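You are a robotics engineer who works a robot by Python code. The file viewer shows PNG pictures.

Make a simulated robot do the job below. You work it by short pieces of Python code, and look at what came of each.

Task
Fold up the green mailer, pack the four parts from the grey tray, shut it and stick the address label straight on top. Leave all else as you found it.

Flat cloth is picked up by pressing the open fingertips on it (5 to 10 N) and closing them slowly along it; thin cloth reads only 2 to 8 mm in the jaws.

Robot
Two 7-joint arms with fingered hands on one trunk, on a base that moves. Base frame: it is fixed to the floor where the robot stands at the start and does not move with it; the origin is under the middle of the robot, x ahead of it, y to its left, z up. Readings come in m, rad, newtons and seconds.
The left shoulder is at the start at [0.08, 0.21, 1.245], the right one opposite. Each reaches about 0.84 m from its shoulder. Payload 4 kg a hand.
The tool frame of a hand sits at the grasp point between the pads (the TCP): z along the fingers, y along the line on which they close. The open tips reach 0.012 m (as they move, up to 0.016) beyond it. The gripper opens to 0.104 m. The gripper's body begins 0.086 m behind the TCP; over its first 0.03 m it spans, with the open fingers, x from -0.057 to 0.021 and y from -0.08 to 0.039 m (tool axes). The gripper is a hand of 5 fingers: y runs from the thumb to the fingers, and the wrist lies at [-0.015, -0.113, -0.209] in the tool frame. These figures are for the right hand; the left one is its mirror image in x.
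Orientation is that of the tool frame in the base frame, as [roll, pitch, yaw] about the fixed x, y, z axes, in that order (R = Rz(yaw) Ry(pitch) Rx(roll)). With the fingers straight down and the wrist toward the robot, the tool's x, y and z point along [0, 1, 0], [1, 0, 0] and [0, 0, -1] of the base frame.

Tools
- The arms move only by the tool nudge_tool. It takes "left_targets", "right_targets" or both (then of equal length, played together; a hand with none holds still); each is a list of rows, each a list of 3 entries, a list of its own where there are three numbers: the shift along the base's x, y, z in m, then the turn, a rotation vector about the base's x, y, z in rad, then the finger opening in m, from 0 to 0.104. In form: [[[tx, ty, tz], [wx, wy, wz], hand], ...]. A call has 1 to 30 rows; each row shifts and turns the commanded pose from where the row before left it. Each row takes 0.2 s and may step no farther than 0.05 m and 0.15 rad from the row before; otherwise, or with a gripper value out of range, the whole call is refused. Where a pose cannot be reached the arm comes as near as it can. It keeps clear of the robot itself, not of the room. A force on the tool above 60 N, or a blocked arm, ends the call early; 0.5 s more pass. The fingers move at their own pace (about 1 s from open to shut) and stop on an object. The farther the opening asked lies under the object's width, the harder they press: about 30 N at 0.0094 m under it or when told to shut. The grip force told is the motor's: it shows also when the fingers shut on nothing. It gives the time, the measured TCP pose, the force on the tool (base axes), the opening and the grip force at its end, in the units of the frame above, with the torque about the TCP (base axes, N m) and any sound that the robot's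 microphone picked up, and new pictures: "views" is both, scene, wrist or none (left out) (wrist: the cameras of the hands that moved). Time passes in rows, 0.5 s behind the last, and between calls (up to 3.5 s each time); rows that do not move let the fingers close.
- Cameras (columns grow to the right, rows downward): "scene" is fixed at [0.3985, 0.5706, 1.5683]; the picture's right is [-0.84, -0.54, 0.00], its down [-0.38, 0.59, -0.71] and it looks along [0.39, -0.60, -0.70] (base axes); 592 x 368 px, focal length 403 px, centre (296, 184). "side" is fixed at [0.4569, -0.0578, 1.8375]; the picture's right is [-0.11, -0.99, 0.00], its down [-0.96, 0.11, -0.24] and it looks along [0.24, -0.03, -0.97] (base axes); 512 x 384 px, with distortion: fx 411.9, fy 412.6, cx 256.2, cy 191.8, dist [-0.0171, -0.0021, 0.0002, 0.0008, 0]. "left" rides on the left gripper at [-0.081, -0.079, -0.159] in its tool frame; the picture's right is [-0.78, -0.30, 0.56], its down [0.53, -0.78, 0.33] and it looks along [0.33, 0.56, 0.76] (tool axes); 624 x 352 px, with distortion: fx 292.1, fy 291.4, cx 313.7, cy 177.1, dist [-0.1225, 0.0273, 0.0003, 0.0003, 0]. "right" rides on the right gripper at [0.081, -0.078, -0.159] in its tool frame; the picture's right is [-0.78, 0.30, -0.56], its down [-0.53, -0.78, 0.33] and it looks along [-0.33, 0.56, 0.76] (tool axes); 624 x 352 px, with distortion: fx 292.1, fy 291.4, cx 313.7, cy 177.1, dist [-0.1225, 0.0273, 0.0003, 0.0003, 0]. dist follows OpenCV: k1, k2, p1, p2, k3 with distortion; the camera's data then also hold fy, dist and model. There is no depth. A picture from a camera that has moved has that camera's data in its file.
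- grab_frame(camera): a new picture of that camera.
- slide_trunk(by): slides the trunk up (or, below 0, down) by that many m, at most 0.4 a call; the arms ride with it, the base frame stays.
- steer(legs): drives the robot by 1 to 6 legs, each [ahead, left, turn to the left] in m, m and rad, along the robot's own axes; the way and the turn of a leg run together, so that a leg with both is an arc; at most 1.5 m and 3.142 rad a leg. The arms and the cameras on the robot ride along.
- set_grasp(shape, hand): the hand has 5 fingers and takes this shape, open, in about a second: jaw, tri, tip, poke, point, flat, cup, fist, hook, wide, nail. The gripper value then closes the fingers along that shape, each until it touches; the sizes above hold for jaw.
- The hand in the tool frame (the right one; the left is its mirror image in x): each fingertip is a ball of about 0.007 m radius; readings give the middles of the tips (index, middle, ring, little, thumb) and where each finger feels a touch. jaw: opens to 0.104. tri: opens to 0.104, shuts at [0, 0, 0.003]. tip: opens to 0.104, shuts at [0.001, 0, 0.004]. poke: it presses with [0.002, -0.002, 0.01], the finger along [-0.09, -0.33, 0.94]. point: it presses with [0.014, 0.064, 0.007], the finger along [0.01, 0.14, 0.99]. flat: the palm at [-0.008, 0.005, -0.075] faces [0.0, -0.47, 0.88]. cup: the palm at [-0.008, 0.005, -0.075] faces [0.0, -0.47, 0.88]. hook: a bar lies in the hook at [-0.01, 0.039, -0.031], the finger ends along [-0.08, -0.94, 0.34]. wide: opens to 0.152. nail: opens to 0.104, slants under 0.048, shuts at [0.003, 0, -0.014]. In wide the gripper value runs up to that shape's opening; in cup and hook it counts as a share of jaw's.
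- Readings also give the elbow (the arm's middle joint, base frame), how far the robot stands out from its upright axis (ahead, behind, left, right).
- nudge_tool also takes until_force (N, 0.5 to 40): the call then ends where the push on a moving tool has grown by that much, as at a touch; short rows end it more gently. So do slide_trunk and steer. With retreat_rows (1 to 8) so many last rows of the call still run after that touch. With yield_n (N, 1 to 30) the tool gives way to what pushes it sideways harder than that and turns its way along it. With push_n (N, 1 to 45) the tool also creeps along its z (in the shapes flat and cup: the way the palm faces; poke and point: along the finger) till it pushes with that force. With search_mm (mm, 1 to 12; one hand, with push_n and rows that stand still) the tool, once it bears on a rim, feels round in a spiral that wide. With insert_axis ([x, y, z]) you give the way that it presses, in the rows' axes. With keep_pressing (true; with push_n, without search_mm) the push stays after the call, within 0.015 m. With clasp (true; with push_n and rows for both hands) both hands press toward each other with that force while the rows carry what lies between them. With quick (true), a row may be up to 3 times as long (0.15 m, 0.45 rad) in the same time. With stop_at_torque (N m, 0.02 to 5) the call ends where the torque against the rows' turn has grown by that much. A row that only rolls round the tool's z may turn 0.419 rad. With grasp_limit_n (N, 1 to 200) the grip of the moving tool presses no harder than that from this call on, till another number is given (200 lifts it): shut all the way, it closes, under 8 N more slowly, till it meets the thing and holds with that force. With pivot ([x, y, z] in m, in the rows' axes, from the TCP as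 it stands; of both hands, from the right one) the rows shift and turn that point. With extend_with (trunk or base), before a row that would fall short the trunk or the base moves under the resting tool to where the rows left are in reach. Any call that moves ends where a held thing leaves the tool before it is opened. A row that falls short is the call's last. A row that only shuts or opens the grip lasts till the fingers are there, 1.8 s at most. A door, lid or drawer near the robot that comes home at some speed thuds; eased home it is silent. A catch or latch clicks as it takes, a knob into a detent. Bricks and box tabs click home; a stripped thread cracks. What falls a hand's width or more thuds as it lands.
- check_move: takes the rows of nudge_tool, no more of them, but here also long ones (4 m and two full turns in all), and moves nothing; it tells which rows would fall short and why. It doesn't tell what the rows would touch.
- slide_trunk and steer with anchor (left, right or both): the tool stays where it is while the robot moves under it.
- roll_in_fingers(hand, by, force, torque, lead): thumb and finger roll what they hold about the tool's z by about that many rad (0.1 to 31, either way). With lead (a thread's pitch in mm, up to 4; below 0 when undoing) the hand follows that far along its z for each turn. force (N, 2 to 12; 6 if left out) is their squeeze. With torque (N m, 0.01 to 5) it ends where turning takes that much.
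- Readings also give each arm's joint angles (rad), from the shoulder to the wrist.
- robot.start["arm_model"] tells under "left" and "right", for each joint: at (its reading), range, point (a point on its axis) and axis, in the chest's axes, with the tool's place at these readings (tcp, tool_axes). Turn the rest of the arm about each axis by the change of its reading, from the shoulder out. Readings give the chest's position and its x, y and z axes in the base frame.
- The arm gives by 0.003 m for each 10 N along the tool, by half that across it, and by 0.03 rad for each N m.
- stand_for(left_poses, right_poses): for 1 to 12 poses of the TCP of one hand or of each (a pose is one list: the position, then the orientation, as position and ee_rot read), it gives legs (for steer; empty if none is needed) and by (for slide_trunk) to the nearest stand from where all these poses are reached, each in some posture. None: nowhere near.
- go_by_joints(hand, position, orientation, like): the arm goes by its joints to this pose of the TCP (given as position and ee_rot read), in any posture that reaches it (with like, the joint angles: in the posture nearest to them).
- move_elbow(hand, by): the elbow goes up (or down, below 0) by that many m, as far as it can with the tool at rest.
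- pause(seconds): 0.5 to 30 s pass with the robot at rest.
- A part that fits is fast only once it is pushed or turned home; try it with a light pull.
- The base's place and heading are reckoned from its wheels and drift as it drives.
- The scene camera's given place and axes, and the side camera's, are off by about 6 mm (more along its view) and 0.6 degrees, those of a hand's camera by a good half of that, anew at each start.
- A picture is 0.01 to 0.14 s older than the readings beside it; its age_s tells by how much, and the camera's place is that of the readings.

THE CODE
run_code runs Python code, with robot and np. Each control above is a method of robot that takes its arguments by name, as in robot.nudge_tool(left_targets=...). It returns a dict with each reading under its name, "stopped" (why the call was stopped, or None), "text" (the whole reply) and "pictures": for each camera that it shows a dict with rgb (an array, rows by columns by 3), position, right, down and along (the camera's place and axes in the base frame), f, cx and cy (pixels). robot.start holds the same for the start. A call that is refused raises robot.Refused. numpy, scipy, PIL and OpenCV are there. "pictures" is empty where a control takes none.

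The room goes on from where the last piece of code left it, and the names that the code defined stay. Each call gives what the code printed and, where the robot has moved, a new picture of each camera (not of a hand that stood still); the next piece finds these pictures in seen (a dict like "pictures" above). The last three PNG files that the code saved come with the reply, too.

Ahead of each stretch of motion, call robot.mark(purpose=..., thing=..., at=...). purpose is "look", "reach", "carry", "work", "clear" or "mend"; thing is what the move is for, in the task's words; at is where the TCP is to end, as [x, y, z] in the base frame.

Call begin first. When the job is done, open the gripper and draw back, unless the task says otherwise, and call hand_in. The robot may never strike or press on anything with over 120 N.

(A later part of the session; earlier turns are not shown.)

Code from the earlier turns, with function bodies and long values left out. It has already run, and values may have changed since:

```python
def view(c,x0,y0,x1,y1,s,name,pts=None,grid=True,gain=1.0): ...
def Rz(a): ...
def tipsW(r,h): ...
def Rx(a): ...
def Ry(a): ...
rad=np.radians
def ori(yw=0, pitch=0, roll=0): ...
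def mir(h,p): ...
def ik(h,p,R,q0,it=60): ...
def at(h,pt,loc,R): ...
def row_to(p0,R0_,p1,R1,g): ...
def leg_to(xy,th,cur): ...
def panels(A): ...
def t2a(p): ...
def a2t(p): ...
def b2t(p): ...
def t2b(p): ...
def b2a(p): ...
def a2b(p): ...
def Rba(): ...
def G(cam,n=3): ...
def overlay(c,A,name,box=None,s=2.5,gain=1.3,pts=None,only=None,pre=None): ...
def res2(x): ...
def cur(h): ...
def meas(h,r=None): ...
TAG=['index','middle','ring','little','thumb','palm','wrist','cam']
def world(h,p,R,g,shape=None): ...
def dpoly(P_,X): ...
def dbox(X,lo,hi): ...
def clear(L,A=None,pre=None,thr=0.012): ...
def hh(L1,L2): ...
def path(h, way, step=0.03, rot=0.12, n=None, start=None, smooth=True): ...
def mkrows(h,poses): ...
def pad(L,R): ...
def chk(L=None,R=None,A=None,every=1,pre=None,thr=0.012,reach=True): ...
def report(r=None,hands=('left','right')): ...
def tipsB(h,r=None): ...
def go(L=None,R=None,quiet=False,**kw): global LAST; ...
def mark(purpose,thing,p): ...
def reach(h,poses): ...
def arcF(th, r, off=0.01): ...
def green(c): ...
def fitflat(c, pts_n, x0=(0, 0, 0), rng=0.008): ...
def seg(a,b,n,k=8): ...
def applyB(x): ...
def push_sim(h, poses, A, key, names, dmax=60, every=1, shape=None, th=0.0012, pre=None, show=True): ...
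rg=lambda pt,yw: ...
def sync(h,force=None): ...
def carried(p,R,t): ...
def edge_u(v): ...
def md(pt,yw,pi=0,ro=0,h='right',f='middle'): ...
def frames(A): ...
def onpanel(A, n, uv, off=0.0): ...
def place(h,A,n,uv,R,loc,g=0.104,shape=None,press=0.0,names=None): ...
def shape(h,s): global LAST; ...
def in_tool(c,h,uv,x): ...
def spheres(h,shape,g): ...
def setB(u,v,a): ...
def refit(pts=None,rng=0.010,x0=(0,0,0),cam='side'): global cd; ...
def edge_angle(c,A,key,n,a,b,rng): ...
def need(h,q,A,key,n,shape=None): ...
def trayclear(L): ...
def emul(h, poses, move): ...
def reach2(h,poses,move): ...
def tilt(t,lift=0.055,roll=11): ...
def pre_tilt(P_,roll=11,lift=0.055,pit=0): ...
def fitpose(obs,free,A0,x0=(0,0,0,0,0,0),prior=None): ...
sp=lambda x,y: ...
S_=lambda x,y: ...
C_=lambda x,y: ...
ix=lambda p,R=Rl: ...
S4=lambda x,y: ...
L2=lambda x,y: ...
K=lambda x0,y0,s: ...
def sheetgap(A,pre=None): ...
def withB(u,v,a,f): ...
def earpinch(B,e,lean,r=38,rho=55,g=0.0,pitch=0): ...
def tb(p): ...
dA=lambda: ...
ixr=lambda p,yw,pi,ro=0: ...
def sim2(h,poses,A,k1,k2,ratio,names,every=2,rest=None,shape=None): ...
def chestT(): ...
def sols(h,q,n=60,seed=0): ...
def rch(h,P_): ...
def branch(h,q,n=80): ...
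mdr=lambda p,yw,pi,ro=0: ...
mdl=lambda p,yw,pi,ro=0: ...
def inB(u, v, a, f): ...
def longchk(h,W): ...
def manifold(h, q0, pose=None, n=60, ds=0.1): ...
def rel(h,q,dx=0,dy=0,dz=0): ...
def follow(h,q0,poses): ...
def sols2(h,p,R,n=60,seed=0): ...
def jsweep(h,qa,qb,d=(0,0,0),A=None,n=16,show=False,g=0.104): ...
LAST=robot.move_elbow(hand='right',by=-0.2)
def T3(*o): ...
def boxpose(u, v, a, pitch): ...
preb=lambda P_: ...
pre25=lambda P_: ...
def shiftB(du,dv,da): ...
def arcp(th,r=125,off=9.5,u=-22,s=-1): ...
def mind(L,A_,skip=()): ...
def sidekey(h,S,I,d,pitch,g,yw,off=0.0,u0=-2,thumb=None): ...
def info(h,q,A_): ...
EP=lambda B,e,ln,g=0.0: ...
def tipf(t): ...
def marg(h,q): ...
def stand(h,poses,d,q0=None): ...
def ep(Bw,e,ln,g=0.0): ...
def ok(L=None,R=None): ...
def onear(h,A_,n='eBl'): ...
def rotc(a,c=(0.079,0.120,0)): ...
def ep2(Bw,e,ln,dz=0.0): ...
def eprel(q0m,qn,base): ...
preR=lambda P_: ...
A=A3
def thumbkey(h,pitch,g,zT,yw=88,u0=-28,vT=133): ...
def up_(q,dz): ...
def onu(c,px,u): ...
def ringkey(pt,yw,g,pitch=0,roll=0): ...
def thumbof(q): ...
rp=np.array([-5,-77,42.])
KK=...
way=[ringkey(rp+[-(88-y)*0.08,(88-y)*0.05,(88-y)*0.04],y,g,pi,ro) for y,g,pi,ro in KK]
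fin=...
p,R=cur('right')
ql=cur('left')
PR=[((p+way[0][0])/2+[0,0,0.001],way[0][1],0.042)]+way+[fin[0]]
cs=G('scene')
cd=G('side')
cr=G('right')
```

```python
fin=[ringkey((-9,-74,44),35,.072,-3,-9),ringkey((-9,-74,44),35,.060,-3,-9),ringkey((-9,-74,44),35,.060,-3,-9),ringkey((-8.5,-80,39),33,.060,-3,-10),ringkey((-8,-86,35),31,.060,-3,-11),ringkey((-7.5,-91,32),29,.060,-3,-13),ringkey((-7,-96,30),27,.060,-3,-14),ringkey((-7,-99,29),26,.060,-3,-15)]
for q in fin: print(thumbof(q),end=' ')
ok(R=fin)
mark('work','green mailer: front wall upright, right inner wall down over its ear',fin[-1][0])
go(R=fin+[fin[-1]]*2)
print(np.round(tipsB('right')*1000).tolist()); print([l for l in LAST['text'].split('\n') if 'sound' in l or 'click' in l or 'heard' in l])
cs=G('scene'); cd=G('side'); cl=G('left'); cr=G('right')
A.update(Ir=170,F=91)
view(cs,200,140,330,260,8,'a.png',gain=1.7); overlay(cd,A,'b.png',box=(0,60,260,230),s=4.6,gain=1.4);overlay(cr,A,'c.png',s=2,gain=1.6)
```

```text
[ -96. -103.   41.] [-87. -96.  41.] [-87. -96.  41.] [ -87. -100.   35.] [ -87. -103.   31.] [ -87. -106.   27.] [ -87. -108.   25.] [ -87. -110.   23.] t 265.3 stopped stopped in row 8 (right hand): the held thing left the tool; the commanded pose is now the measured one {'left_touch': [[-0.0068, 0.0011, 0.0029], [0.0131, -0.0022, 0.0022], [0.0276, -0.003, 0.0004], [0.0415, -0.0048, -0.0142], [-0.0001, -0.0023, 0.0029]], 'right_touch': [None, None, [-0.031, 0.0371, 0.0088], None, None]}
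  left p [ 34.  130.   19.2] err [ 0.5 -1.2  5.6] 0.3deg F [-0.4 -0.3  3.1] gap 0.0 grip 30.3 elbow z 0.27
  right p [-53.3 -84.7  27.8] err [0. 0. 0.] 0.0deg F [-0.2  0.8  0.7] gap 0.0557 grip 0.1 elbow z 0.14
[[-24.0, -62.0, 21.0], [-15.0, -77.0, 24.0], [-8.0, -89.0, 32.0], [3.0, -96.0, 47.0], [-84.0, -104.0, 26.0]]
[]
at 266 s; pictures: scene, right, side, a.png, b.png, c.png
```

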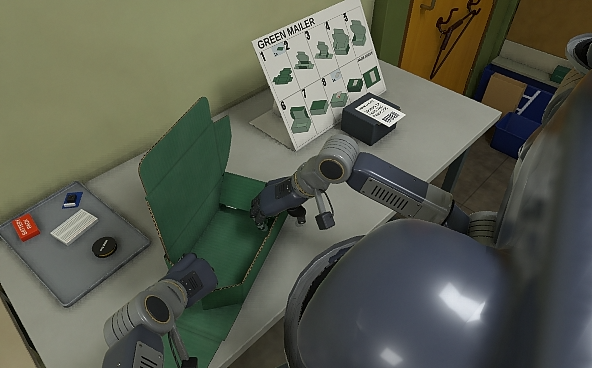

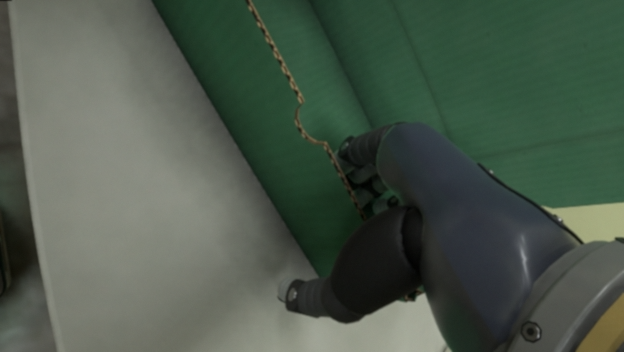

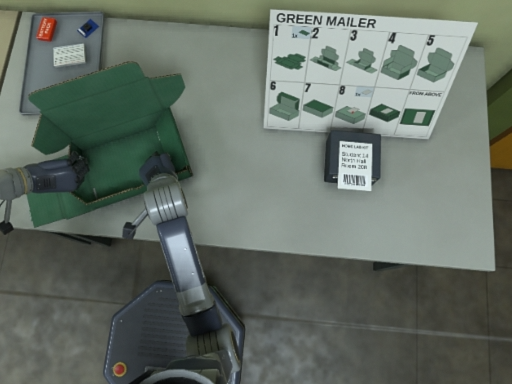

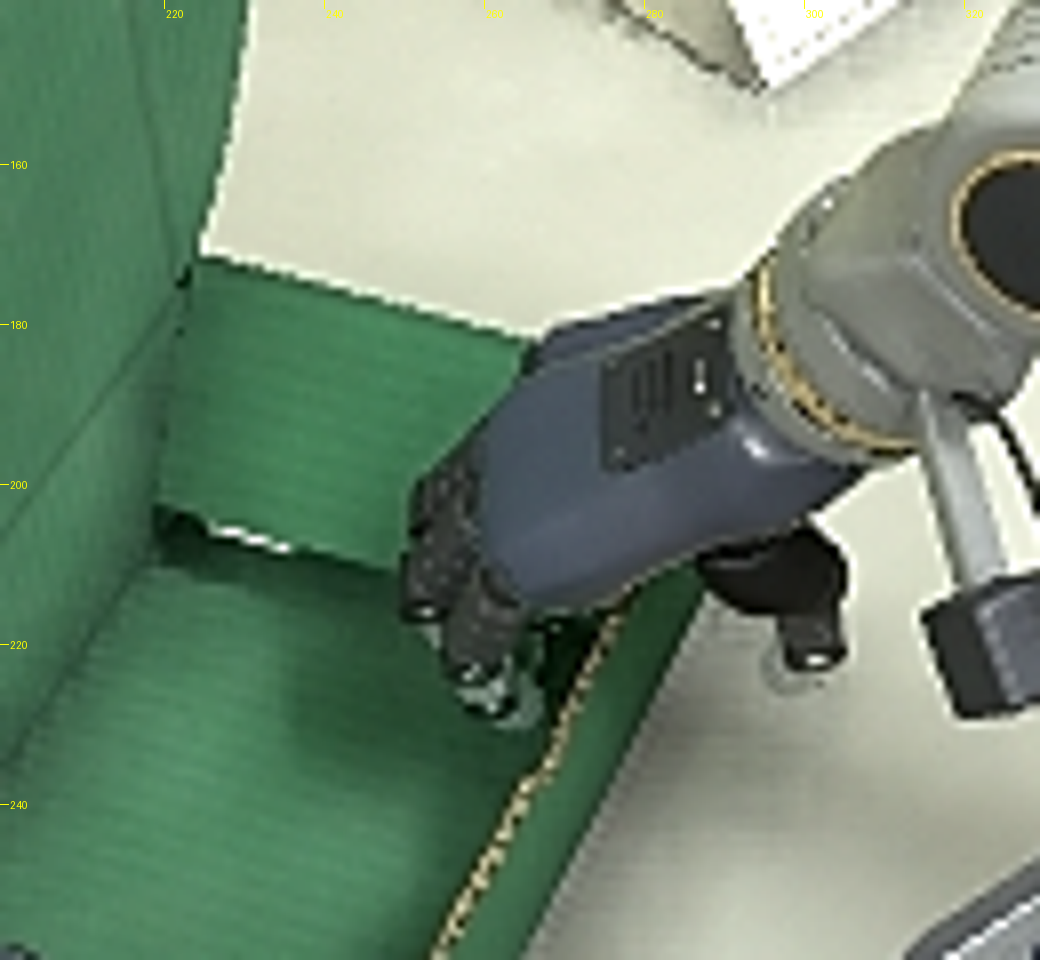

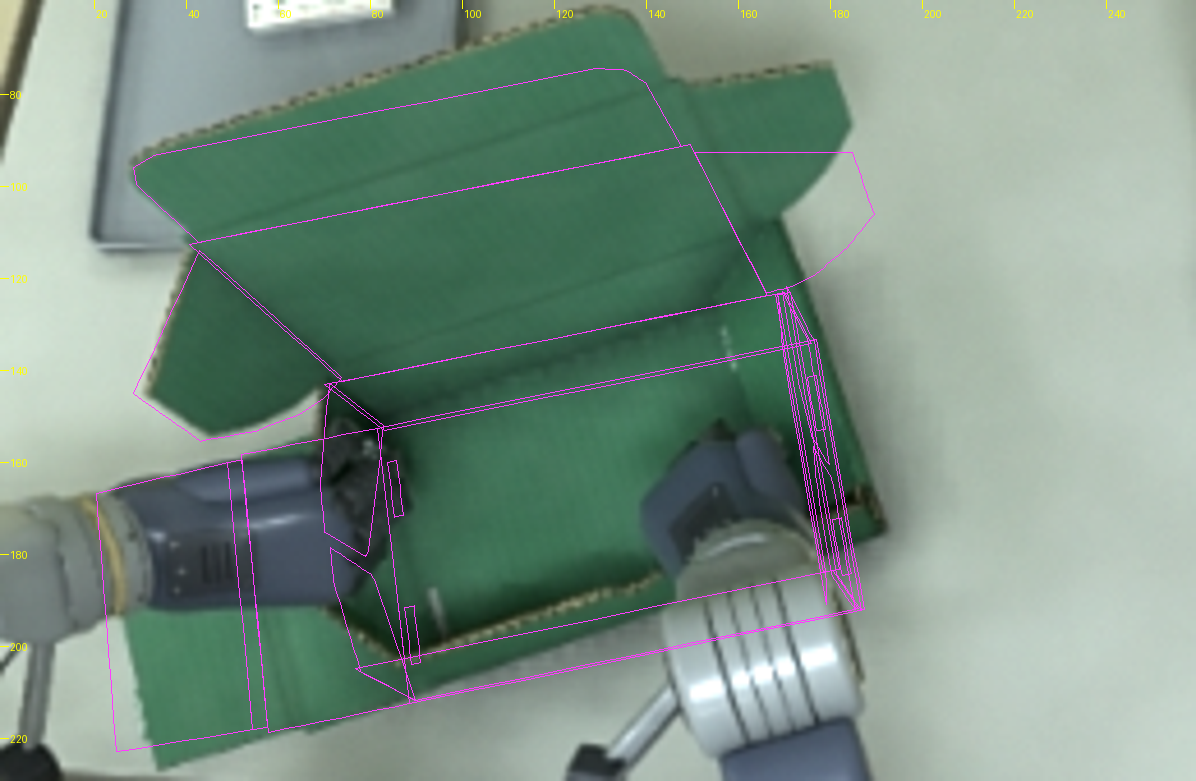

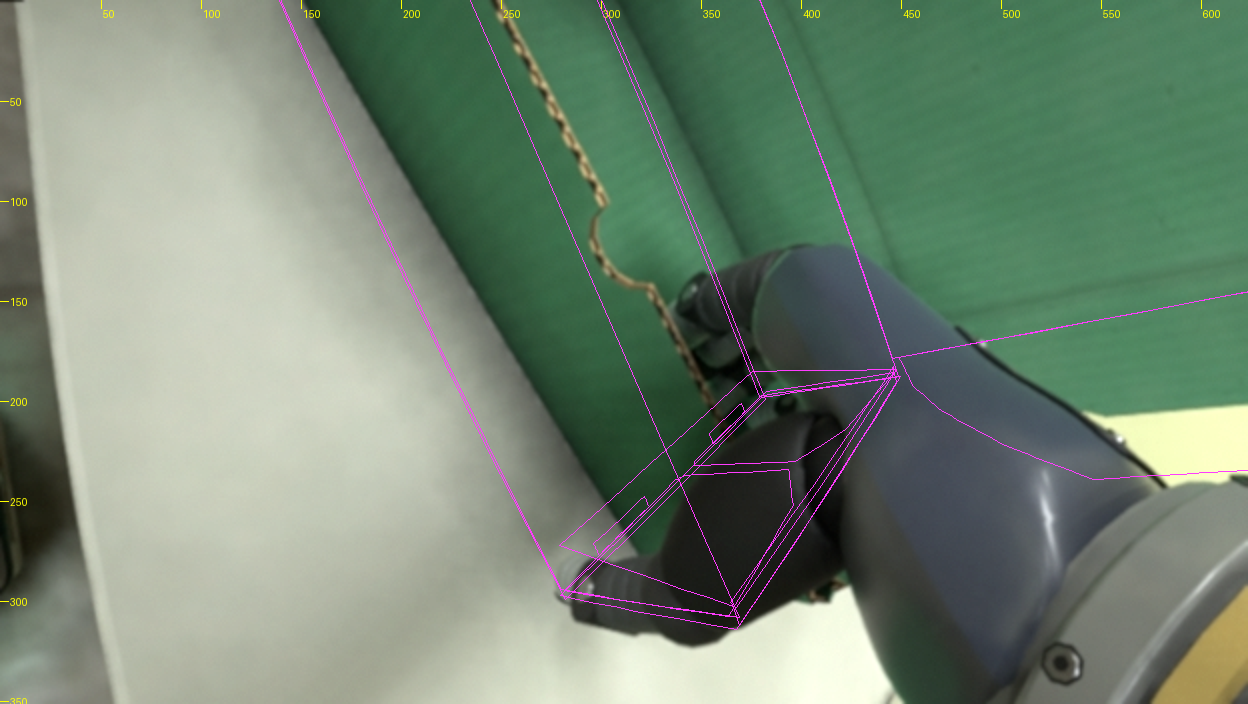

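```python
sync('left'); sync('right')
kd=K(0,60,4.6); ks=K(200,140,8)
cl=G('left')
obs=[(cs,'Sr',(79,-198),ks(200,254)),(cd,'base',(-79,-123),kd(887,531)),(cd,'F',(-154,120),kd(398,662)),(cd,'Il',(-73,278),kd(158,770)),(cd,'Dr',(279,-178),kd(832,63)),(cd,'L',(308,111),kd(186,236)),(cd,'base',(-42,117),kd(437,613)),(cd,'Sr',(79,-198),kd(782,216))]
A3,pre3,x3=fitpose(obs,['F','B','L'],dict(A,F=83),x0=(20,-10,0,0,0,8),prior=(50,50,1,0.5,0.5,20))
shiftB(x3[0],x3[1],x3[5]); A=dict(A3,Ir=138,eBl=69,eFl=62)
report(); print(np.round(tipsB('right')*1000).tolist(),np.round(tipsB('left')*1000).tolist()); Rm=meas('right')[1]; print('yaw',np.degrees(np.arctan2(Rm[1,1],Rm[0,1])))
overlay(cs,A,'a.png',box=(120,120,340,368),s=4,gain=1.5); overlay(cl,A,'b.png',s=2,gain=1.7);overlay(cr,A,'c.png',s=2,gain=1.6)
```

```text
pose [ 23.  -10.2   0.9  -0.1  -0.1   7.5] {'F': np.float64(84.6), 'B': np.float64(85.2), 'L': np.float64(6.6)} rms 0.78
box [ 46.3 108.   -1. ] 24.8
t 265.3 stopped stopped in row 8 (right hand): the held thing left the tool; the commanded pose is now the measured one {'left_touch': [[-0.0068, 0.0011, 0.0029], [0.0131, -0.0022, 0.0022], [0.0276, -0.003, 0.0004], [0.0415, -0.0048, -0.0142], [-0.0001, -0.0023, 0.0029]], 'right_touch': [None, None, [-0.031, 0.0371, 0.0088], None, None]}
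  left p [ 29.2 137.6  19.2] err [-0.3  0.1  0.8] 0.0deg F [-0.5 -0.2  3.1] gap 0.0 grip 30.3 elbow z 0.27
  right p [-85.3 -64.   27.8] err [0. 0. 0.] 0.0deg F [-0.1  0.8  0.7] gap 0.0557 grip 0.1 elbow z 0.14
[[-53.0, -45.0, 21.0], [-47.0, -61.0, 24.0], [-41.0, -74.0, 32.0], [-31.0, -83.0, 47.0], [-119.0, -79.0, 26.0]] [[24.0, 135.0, 12.0], [38.0, 129.0, 24.0], [47.0, 124.0, 36.0], [51.0, 125.0, 57.0], [34.0, 143.0, 17.0]]
yaw 22.398580335279178
at 266 s; pictures: a.png, b.png, c.png
```

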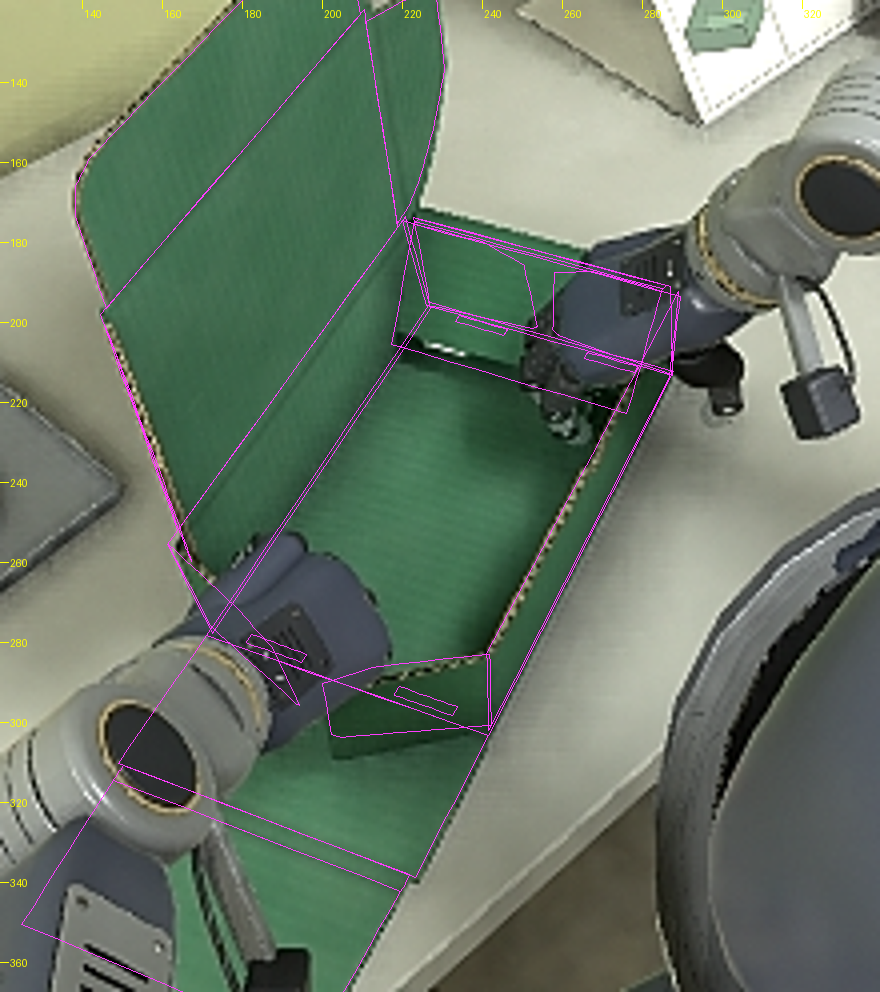

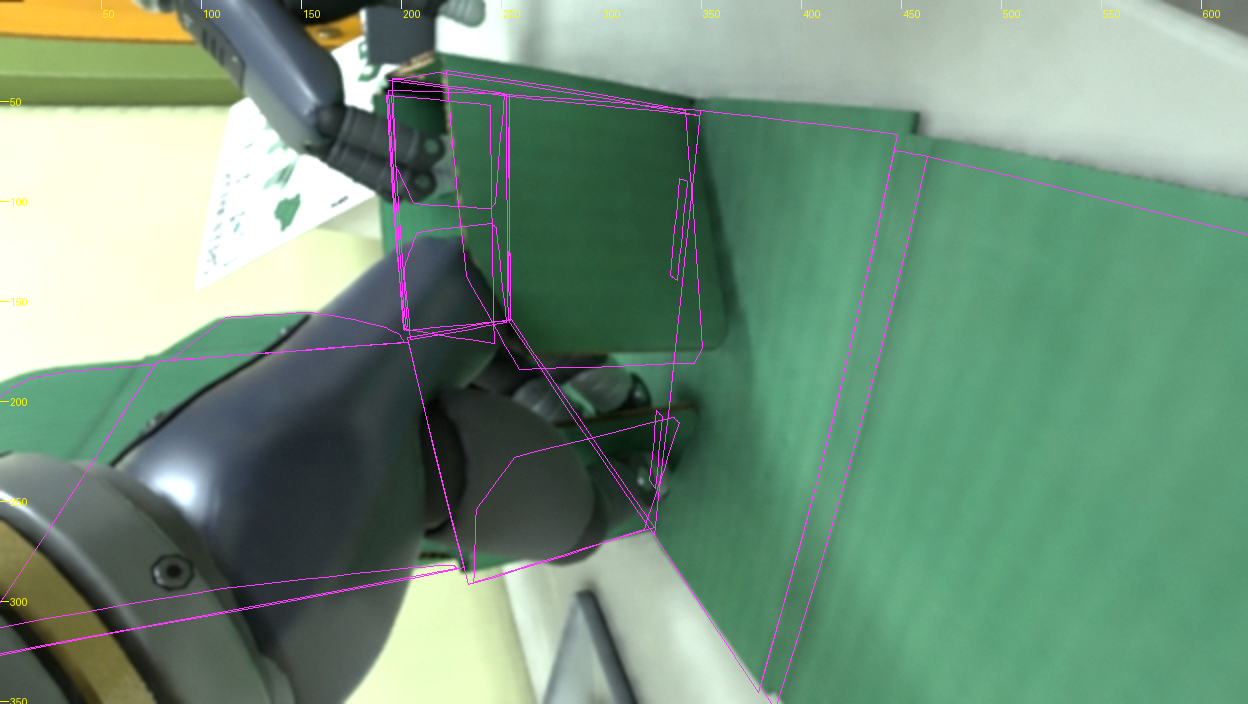

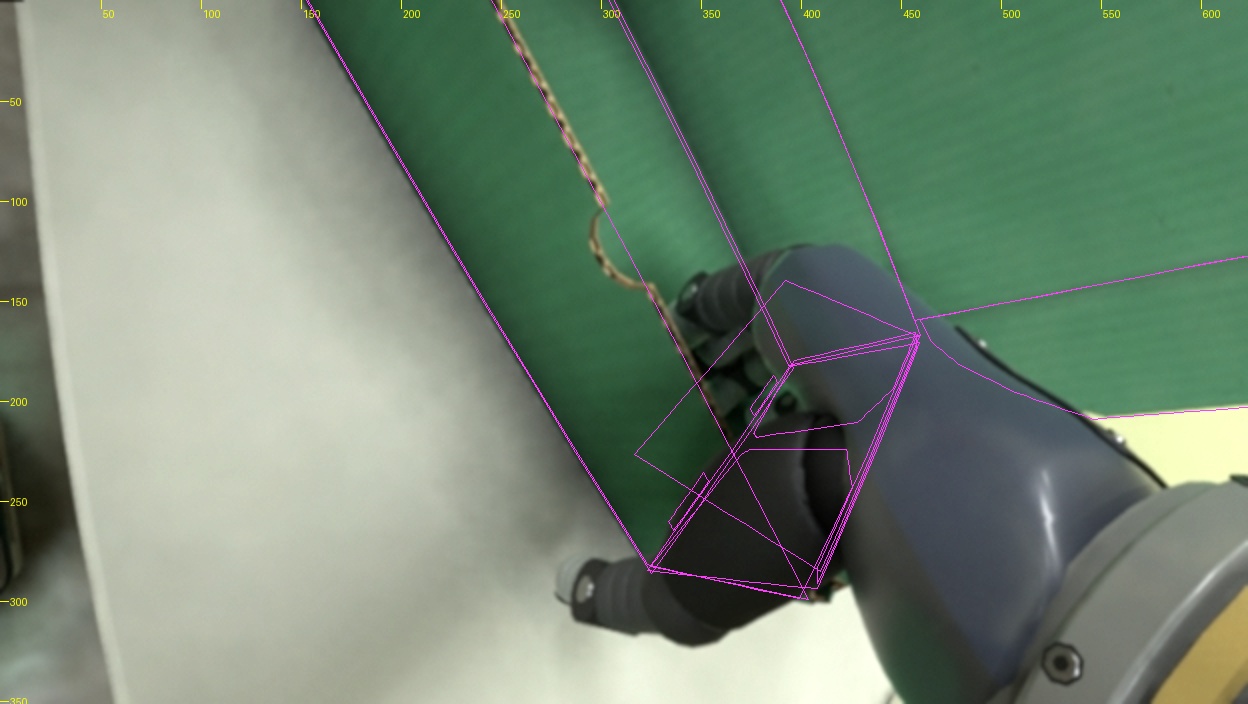

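```python
ql=cur('left'); Rt=lambda a:Ry(rad(-a))@ql[1]
PL=[(ql[0]+[0,0,-0.003],Rt(1.5),0.0),(ql[0]+[0,0,-0.006],Rt(3),0.0),(ql[0]+[0,0,-0.009],Rt(4),0.0),(ql[0]+[0,0,-0.011],Rt(4),0.0)]
print(np.round(PL[-1][1][:,2],2),np.round(ql[1][:,2],2))
PR=[ringkey((-41,-74,37),23,.056,-3,-12),ringkey((-41,-73,42),24,.052,-3,-11),ringkey((-41,-72,45),25,.044,-3,-10),ringkey((-41,-72,45),25,.036,-3,-10),ringkey((-41,-72,45),25,.036,-3,-10)]
fin=[ringkey((-41,-72,45),25,.028,-3,-10),ringkey((-41,-72,45),25,.022,-3,-10),ringkey((-41,-79,40),25,.022,-3,-11),ringkey((-41,-86,36),25,.022,-3,-12),ringkey((-41,-92,33),25,.022,-3,-13),ringkey((-41,-97,32),25,.022,-3,-14)]
for q,I in zip(PR[-1:]+fin,(135,135,135,143,152,160,168)): print(np.round(q[0]*1000),thumbof(q),clear(world('right',*q),dict(A,F=92,Ir=I),thr=0.012))
ok(L=PL,R=PR+fin)
mark('mend','green mailer: hold the box fast, thumb to the front wall',PR[-1][0])
go(L=PL,R=PR)
print(np.round(tipsB('right')*1000).tolist(),np.round(tipsB('left')*1000).tolist(),LAST['left_torque'])
cs=G('scene'); cd=G('side'); cl=G('left'); cr=G('right')
A.update(B=91,L=0,Ir=134)
overlay(cs,A,'a.png',box=(120,120,340,368),s=4,gain=1.5); overlay(cl,A,'b.png',s=2,gain=1.7);overlay(cr,A,'c.png',s=2,gain=1.6)
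```

```text
[ 0.63 -0.26 -0.73] [ 0.57 -0.26 -0.78]
[-76. -59.  42.] [-99. -70.  40.] {'Ir': 'ring 2'}
[-72. -57.  41.] [-92. -67.  40.] {'F': 'thumb 8', 'Ir': 'ring 2'}
[-70. -56.  41.] [-87. -65.  39.] {'F': 'thumb 2', 'Ir': 'ring 2'}
[-70. -63.  36.] [-87. -72.  34.] {'F': 'thumb 2', 'Ir': 'ring 1'}
[-70. -70.  31.] [-87. -79.  29.] {'F': 'thumb 2', 'Ir': 'ring 1'}
[-70. -76.  28.] [-87. -85.  26.] {'F': 'thumb 2', 'eFr': 'little 9', 'Sr': 'little 12', 'Ir': 'little -2'}
[-70. -81.  26.] [-87. -90.  25.] {'F': 'thumb 2', 'eFr': 'little 4', 'Sr': 'little 7', 'Pr': 'little 8', 'Ir': 'little -3'}
t 267.1 stopped None {'left_touch': [[-0.0046, 0.0023, 0.0035], [0.0122, -0.0011, 0.0029], [0.026, -0.0046, -0.0015], None, [0.0011, -0.0024, 0.0032]], 'right_touch': [None, None, [-0.0318, 0.0242, 0.0077], None, None]}
  left p [ 27.3 137.3  16.2] err [-2.2 -0.2  8.8] 0.8deg F [-3.   1.5 22.1] gap 0.0 grip 30.5 elbow z 0.27
  right p [-76.2 -58.6  43.6] err [-0.2  0.4  1.9] 0.4deg F [-0.   0.3  0. ] gap 0.0357 grip 0.0 elbow z 0.14
[[-56.0, -43.0, 37.0], [-49.0, -58.0, 40.0], [-42.0, -72.0, 47.0], [-33.0, -81.0, 61.0], [-100.0, -71.0, 42.0]] [[23.0, 133.0, 10.0], [36.0, 129.0, 22.0], [44.0, 127.0, 34.0], [45.0, 124.0, 54.0], [32.0, 143.0, 16.0]] [-0.01, 0.08, -0.04]
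at 267 s; pictures: scene, right, left, side, a.png, b.png, c.png
```

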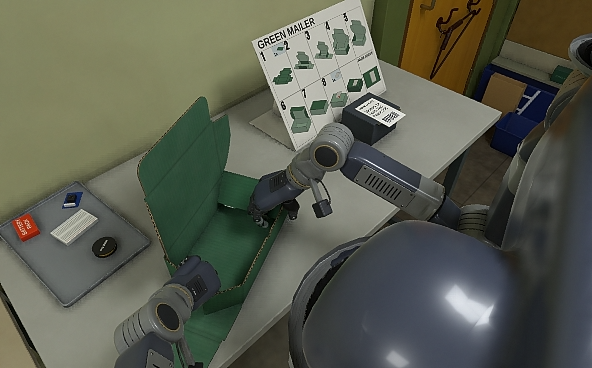

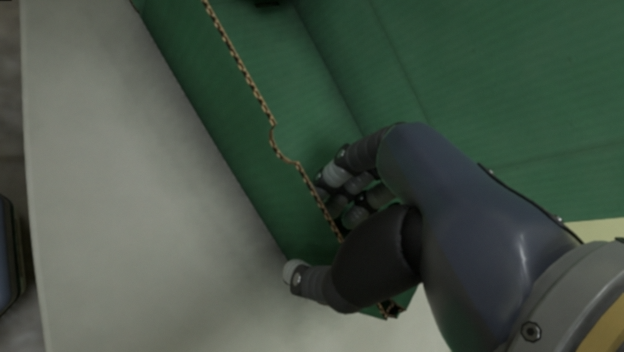

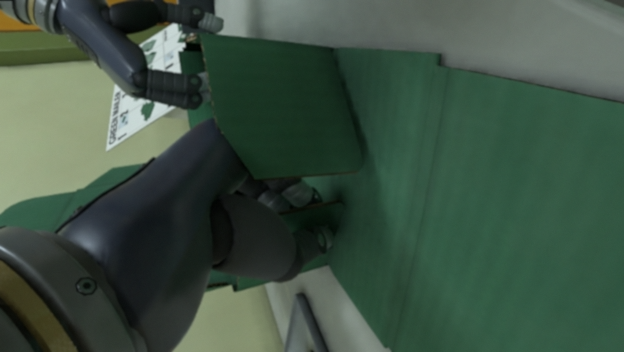

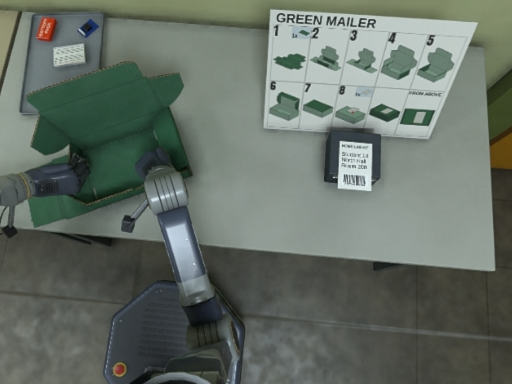

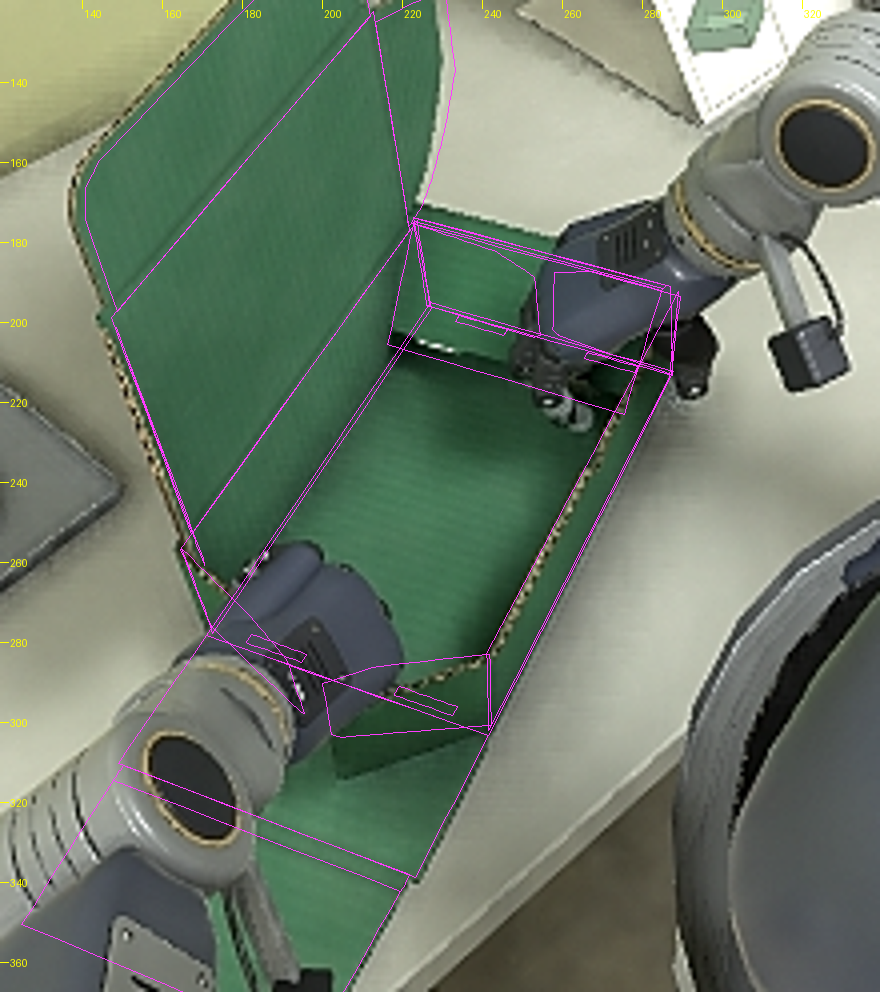

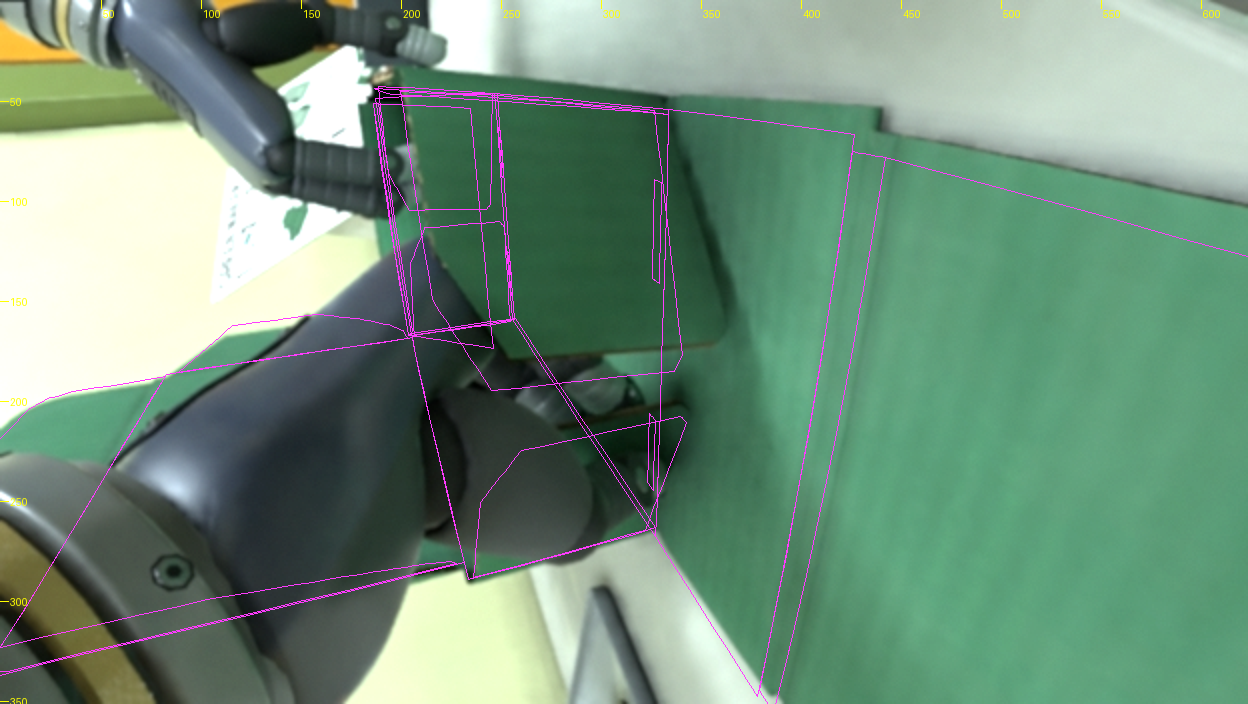

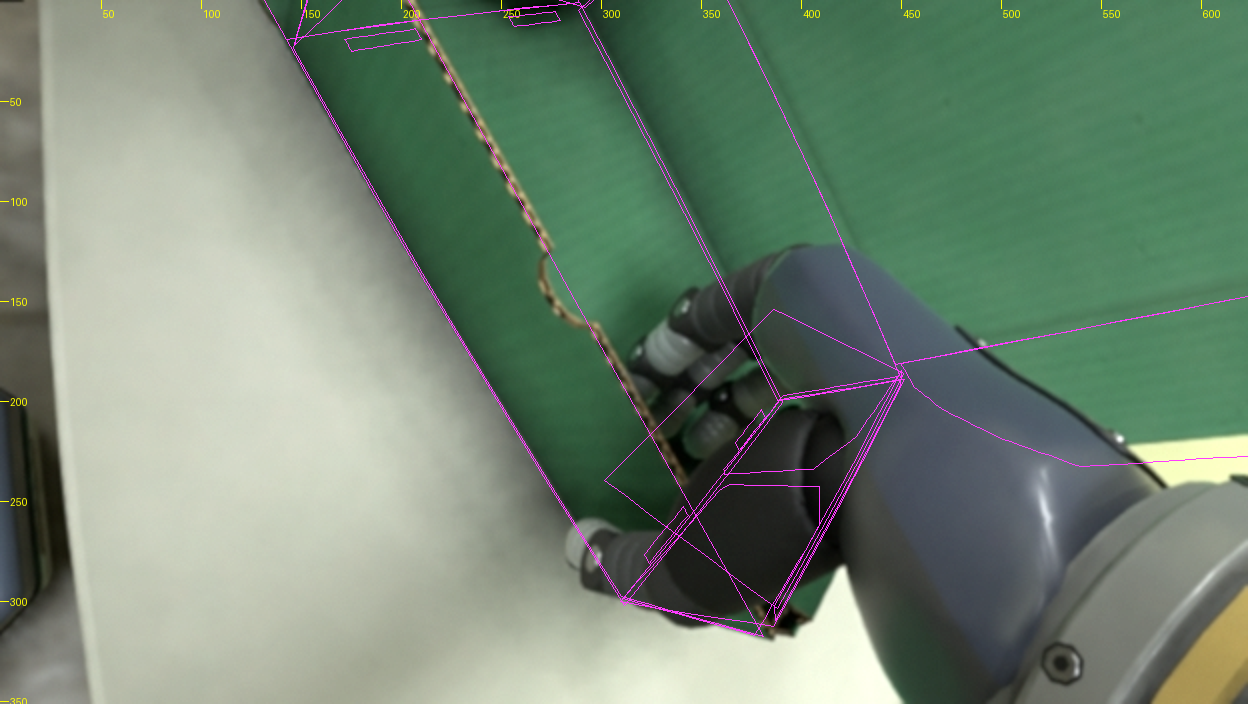

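```python
mark('work','green mailer: push the front wall upright',fin[1][0])
go(R=fin[:2]+[fin[1]])
print(np.round(tipsB('right')*1000).tolist())
cs=G('scene'); cd=G('side'); cr=G('right')
A.update(F=91)
overlay(cs,A,'a.png',box=(200,150,320,320),s=6,gain=1.5); overlay(cd,A,'b.png',box=(0,60,260,230),s=4.6,gain=1.4);overlay(cr,A,'c.png',s=2,gain=1.6)
```

```text
t 268.3 stopped None {'left_touch': [[-0.0049, 0.0029, 0.0033], [0.0111, -0.0008, 0.0027], [0.0254, -0.0037, -0.0011], None, [0.0028, -0.002, 0.0031]], 'right_touch': [[0.008, 0.0067, 0.0018], None, [-0.0313, 0.0125, 0.0077], None, [-0.0008, 0.0002, 0.0001]]}
  left p [ 29.7 137.1  15.5] err [ 0.2 -0.4  8.1] 0.9deg F [-2.2  1.1 21.2] gap 0.0 grip 30.1 elbow z 0.27
  right p [-70.4 -56.7  41.4] err [-0.7 -0.6  0. ] 0.2deg F [-1.7 -1.9  1.7] gap 0.0158 grip 6.0 elbow z 0.14
[[-63.0, -48.0, 38.0], [-54.0, -62.0, 41.0], [-45.0, -76.0, 45.0], [-39.0, -86.0, 59.0], [-77.0, -58.0, 41.0]]
at 269 s; pictures: scene, right, side, a.png, b.png, c.png
```

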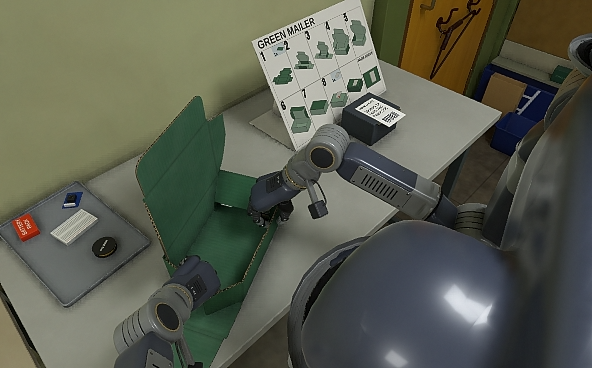

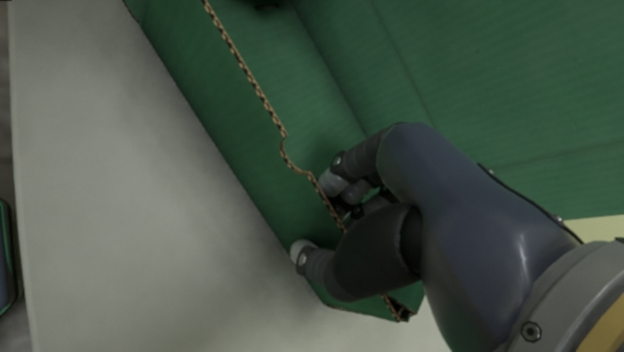

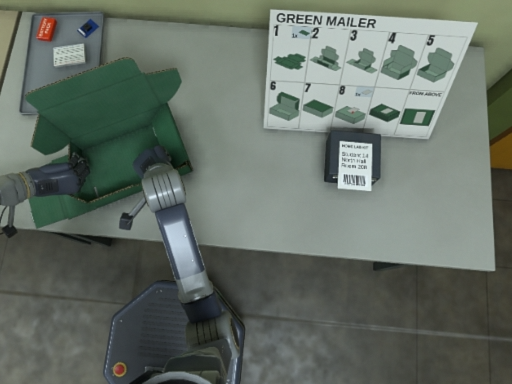

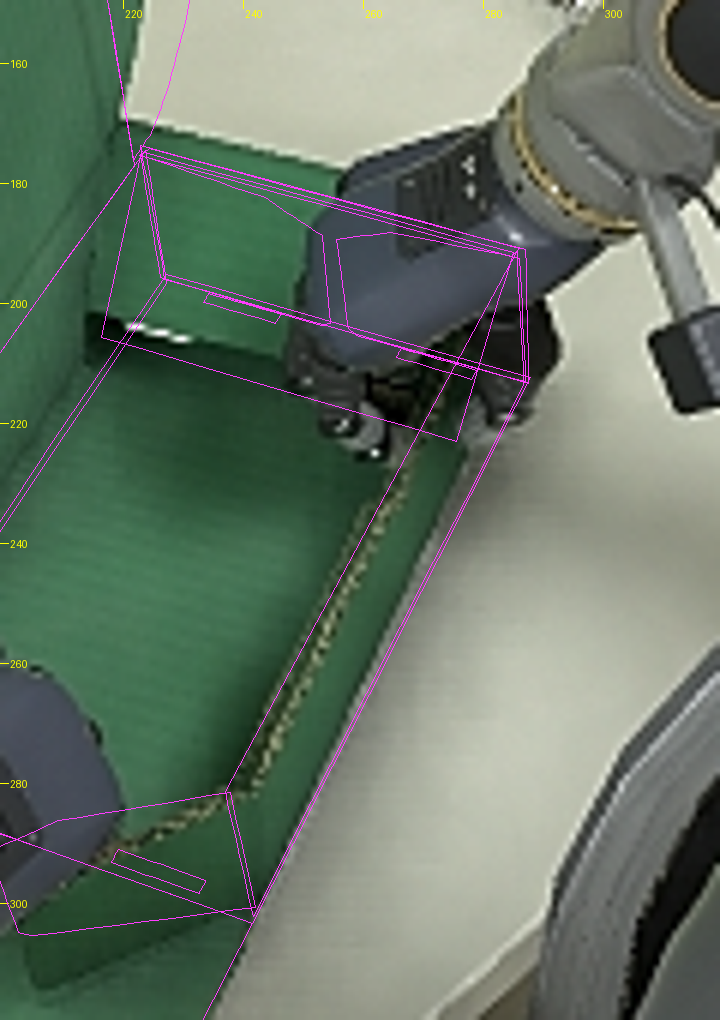

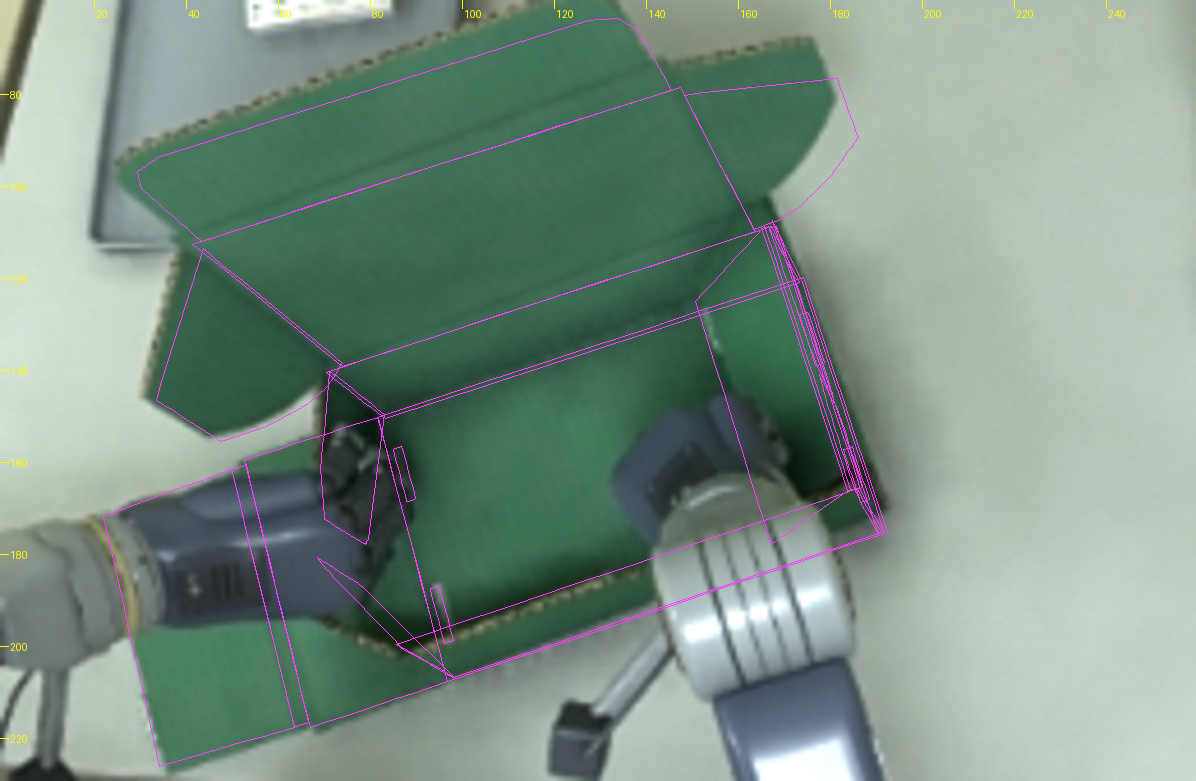

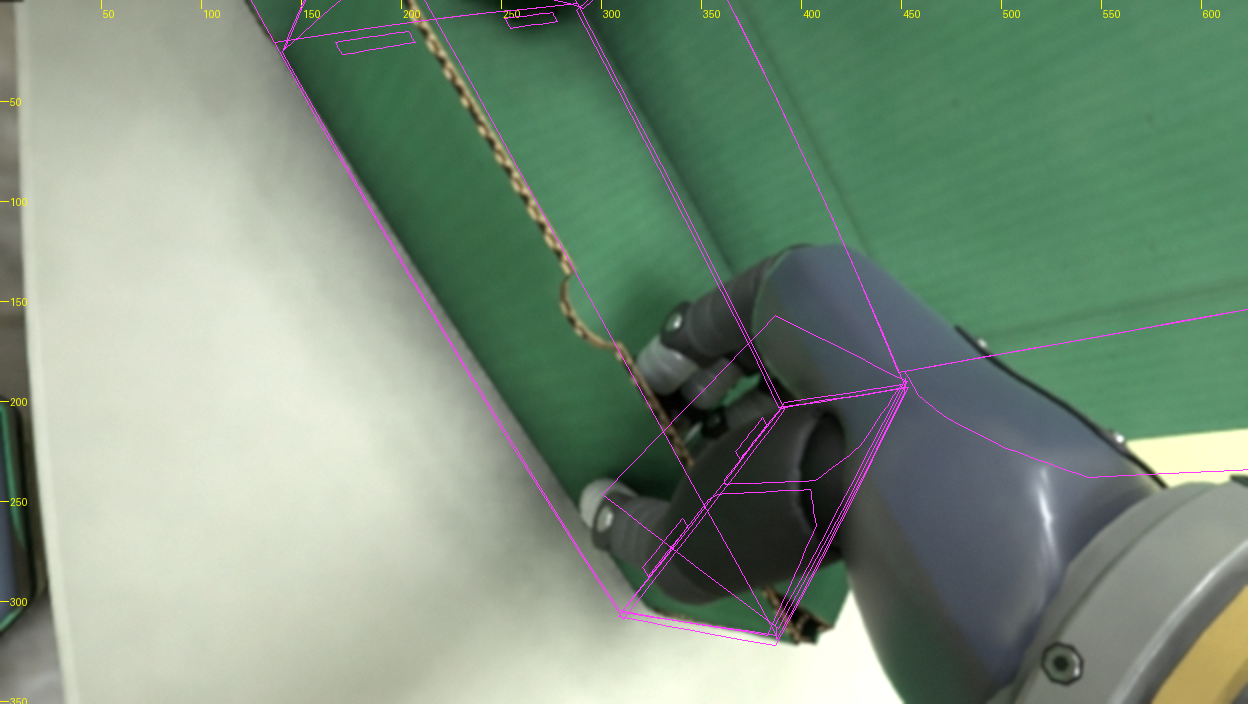

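```python
c=np.array([0.079,0.12,0]); a=2.4; o=c-Rz(rad(a))@c; shiftB(o[0]*1000,o[1]*1000,a)
cl=G('left'); pm,Rm=meas('left'); print(np.round(pm*1000,1),np.round(Rm,2))
def lc(R,F,e,p=pm):
    L=world('left',p,R,0.0); PP=panels(dict(A,F=F,eFl=e,B=91,L=0)); o=[]
    for n in('eFl','Dl'):
        d=dpoly(PP[n],L[:,:3])-L[:,3]; i=d.argmin(); o.append('%s%d'%(TAG[int(L[i,4])][:2],d[i]*1000))
    return '/'.join(o)
for t in(0,8,14,20,26):
    print('back',t,[(F,e,lc(Ry(rad(t))@Rm,F,e)) for F,e in((84,46),(92,46),(92,60),(92,75),(83,75))])
A.update(F=85,eFl=46,eBl=67)
overlay(cs,A,'a.png',box=(150,220,280,340),s=7,gain=1.6); overlay(cl,A,'b.png',box=(150,0,450,300),s=3.3,gain=1.9); overlay(cd,A,'c.png',box=(20,130,130,230),s=9,gain=1.6)
```

```text
box [ 52.2 107.3  -1. ] 27.2
[ 30.5 139.2  15.5] [[ 0.61 -0.49  0.62]
 [-0.4  -0.87 -0.3 ]
 [ 0.68 -0.06 -0.73]]
back 0 [(84, 46, 'pa-3/pa18'), (92, 46, 'pa-6/pa18'), (92, 60, 'pa-10/pa18'), (92, 75, 'in-9/pa18'), (83, 75, 'in-8/pa18')]
back 8 [(84, 46, 'pa7/pa5'), (92, 46, 'pa3/pa5'), (92, 60, 'in-4/pa5'), (92, 75, 'in-8/pa5'), (83, 75, 'in-9/pa5')]
back 14 [(84, 46, 'pa15/pa-2'), (92, 46, 'pa11/pa-2'), (92, 60, 'in1/pa-2'), (92, 75, 'in-7/pa-2'), (83, 75, 'in-7/pa-2')]
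back 20 [(84, 46, 'pa23/pa-10'), (92, 46, 'in19/pa-10'), (92, 60, 'in8/pa-10'), (92, 75, 'in-2/pa-10'), (83, 75, 'in-4/pa-10')]
back 26 [(84, 46, 'in30/pa-13'), (92, 46, 'in26/pa-13'), (92, 60, 'in15/pa-13'), (92, 75, 'in1/pa-13'), (83, 75, 'in0/pa-13')]
at 269 s; pictures: a.png, b.png, c.png
```

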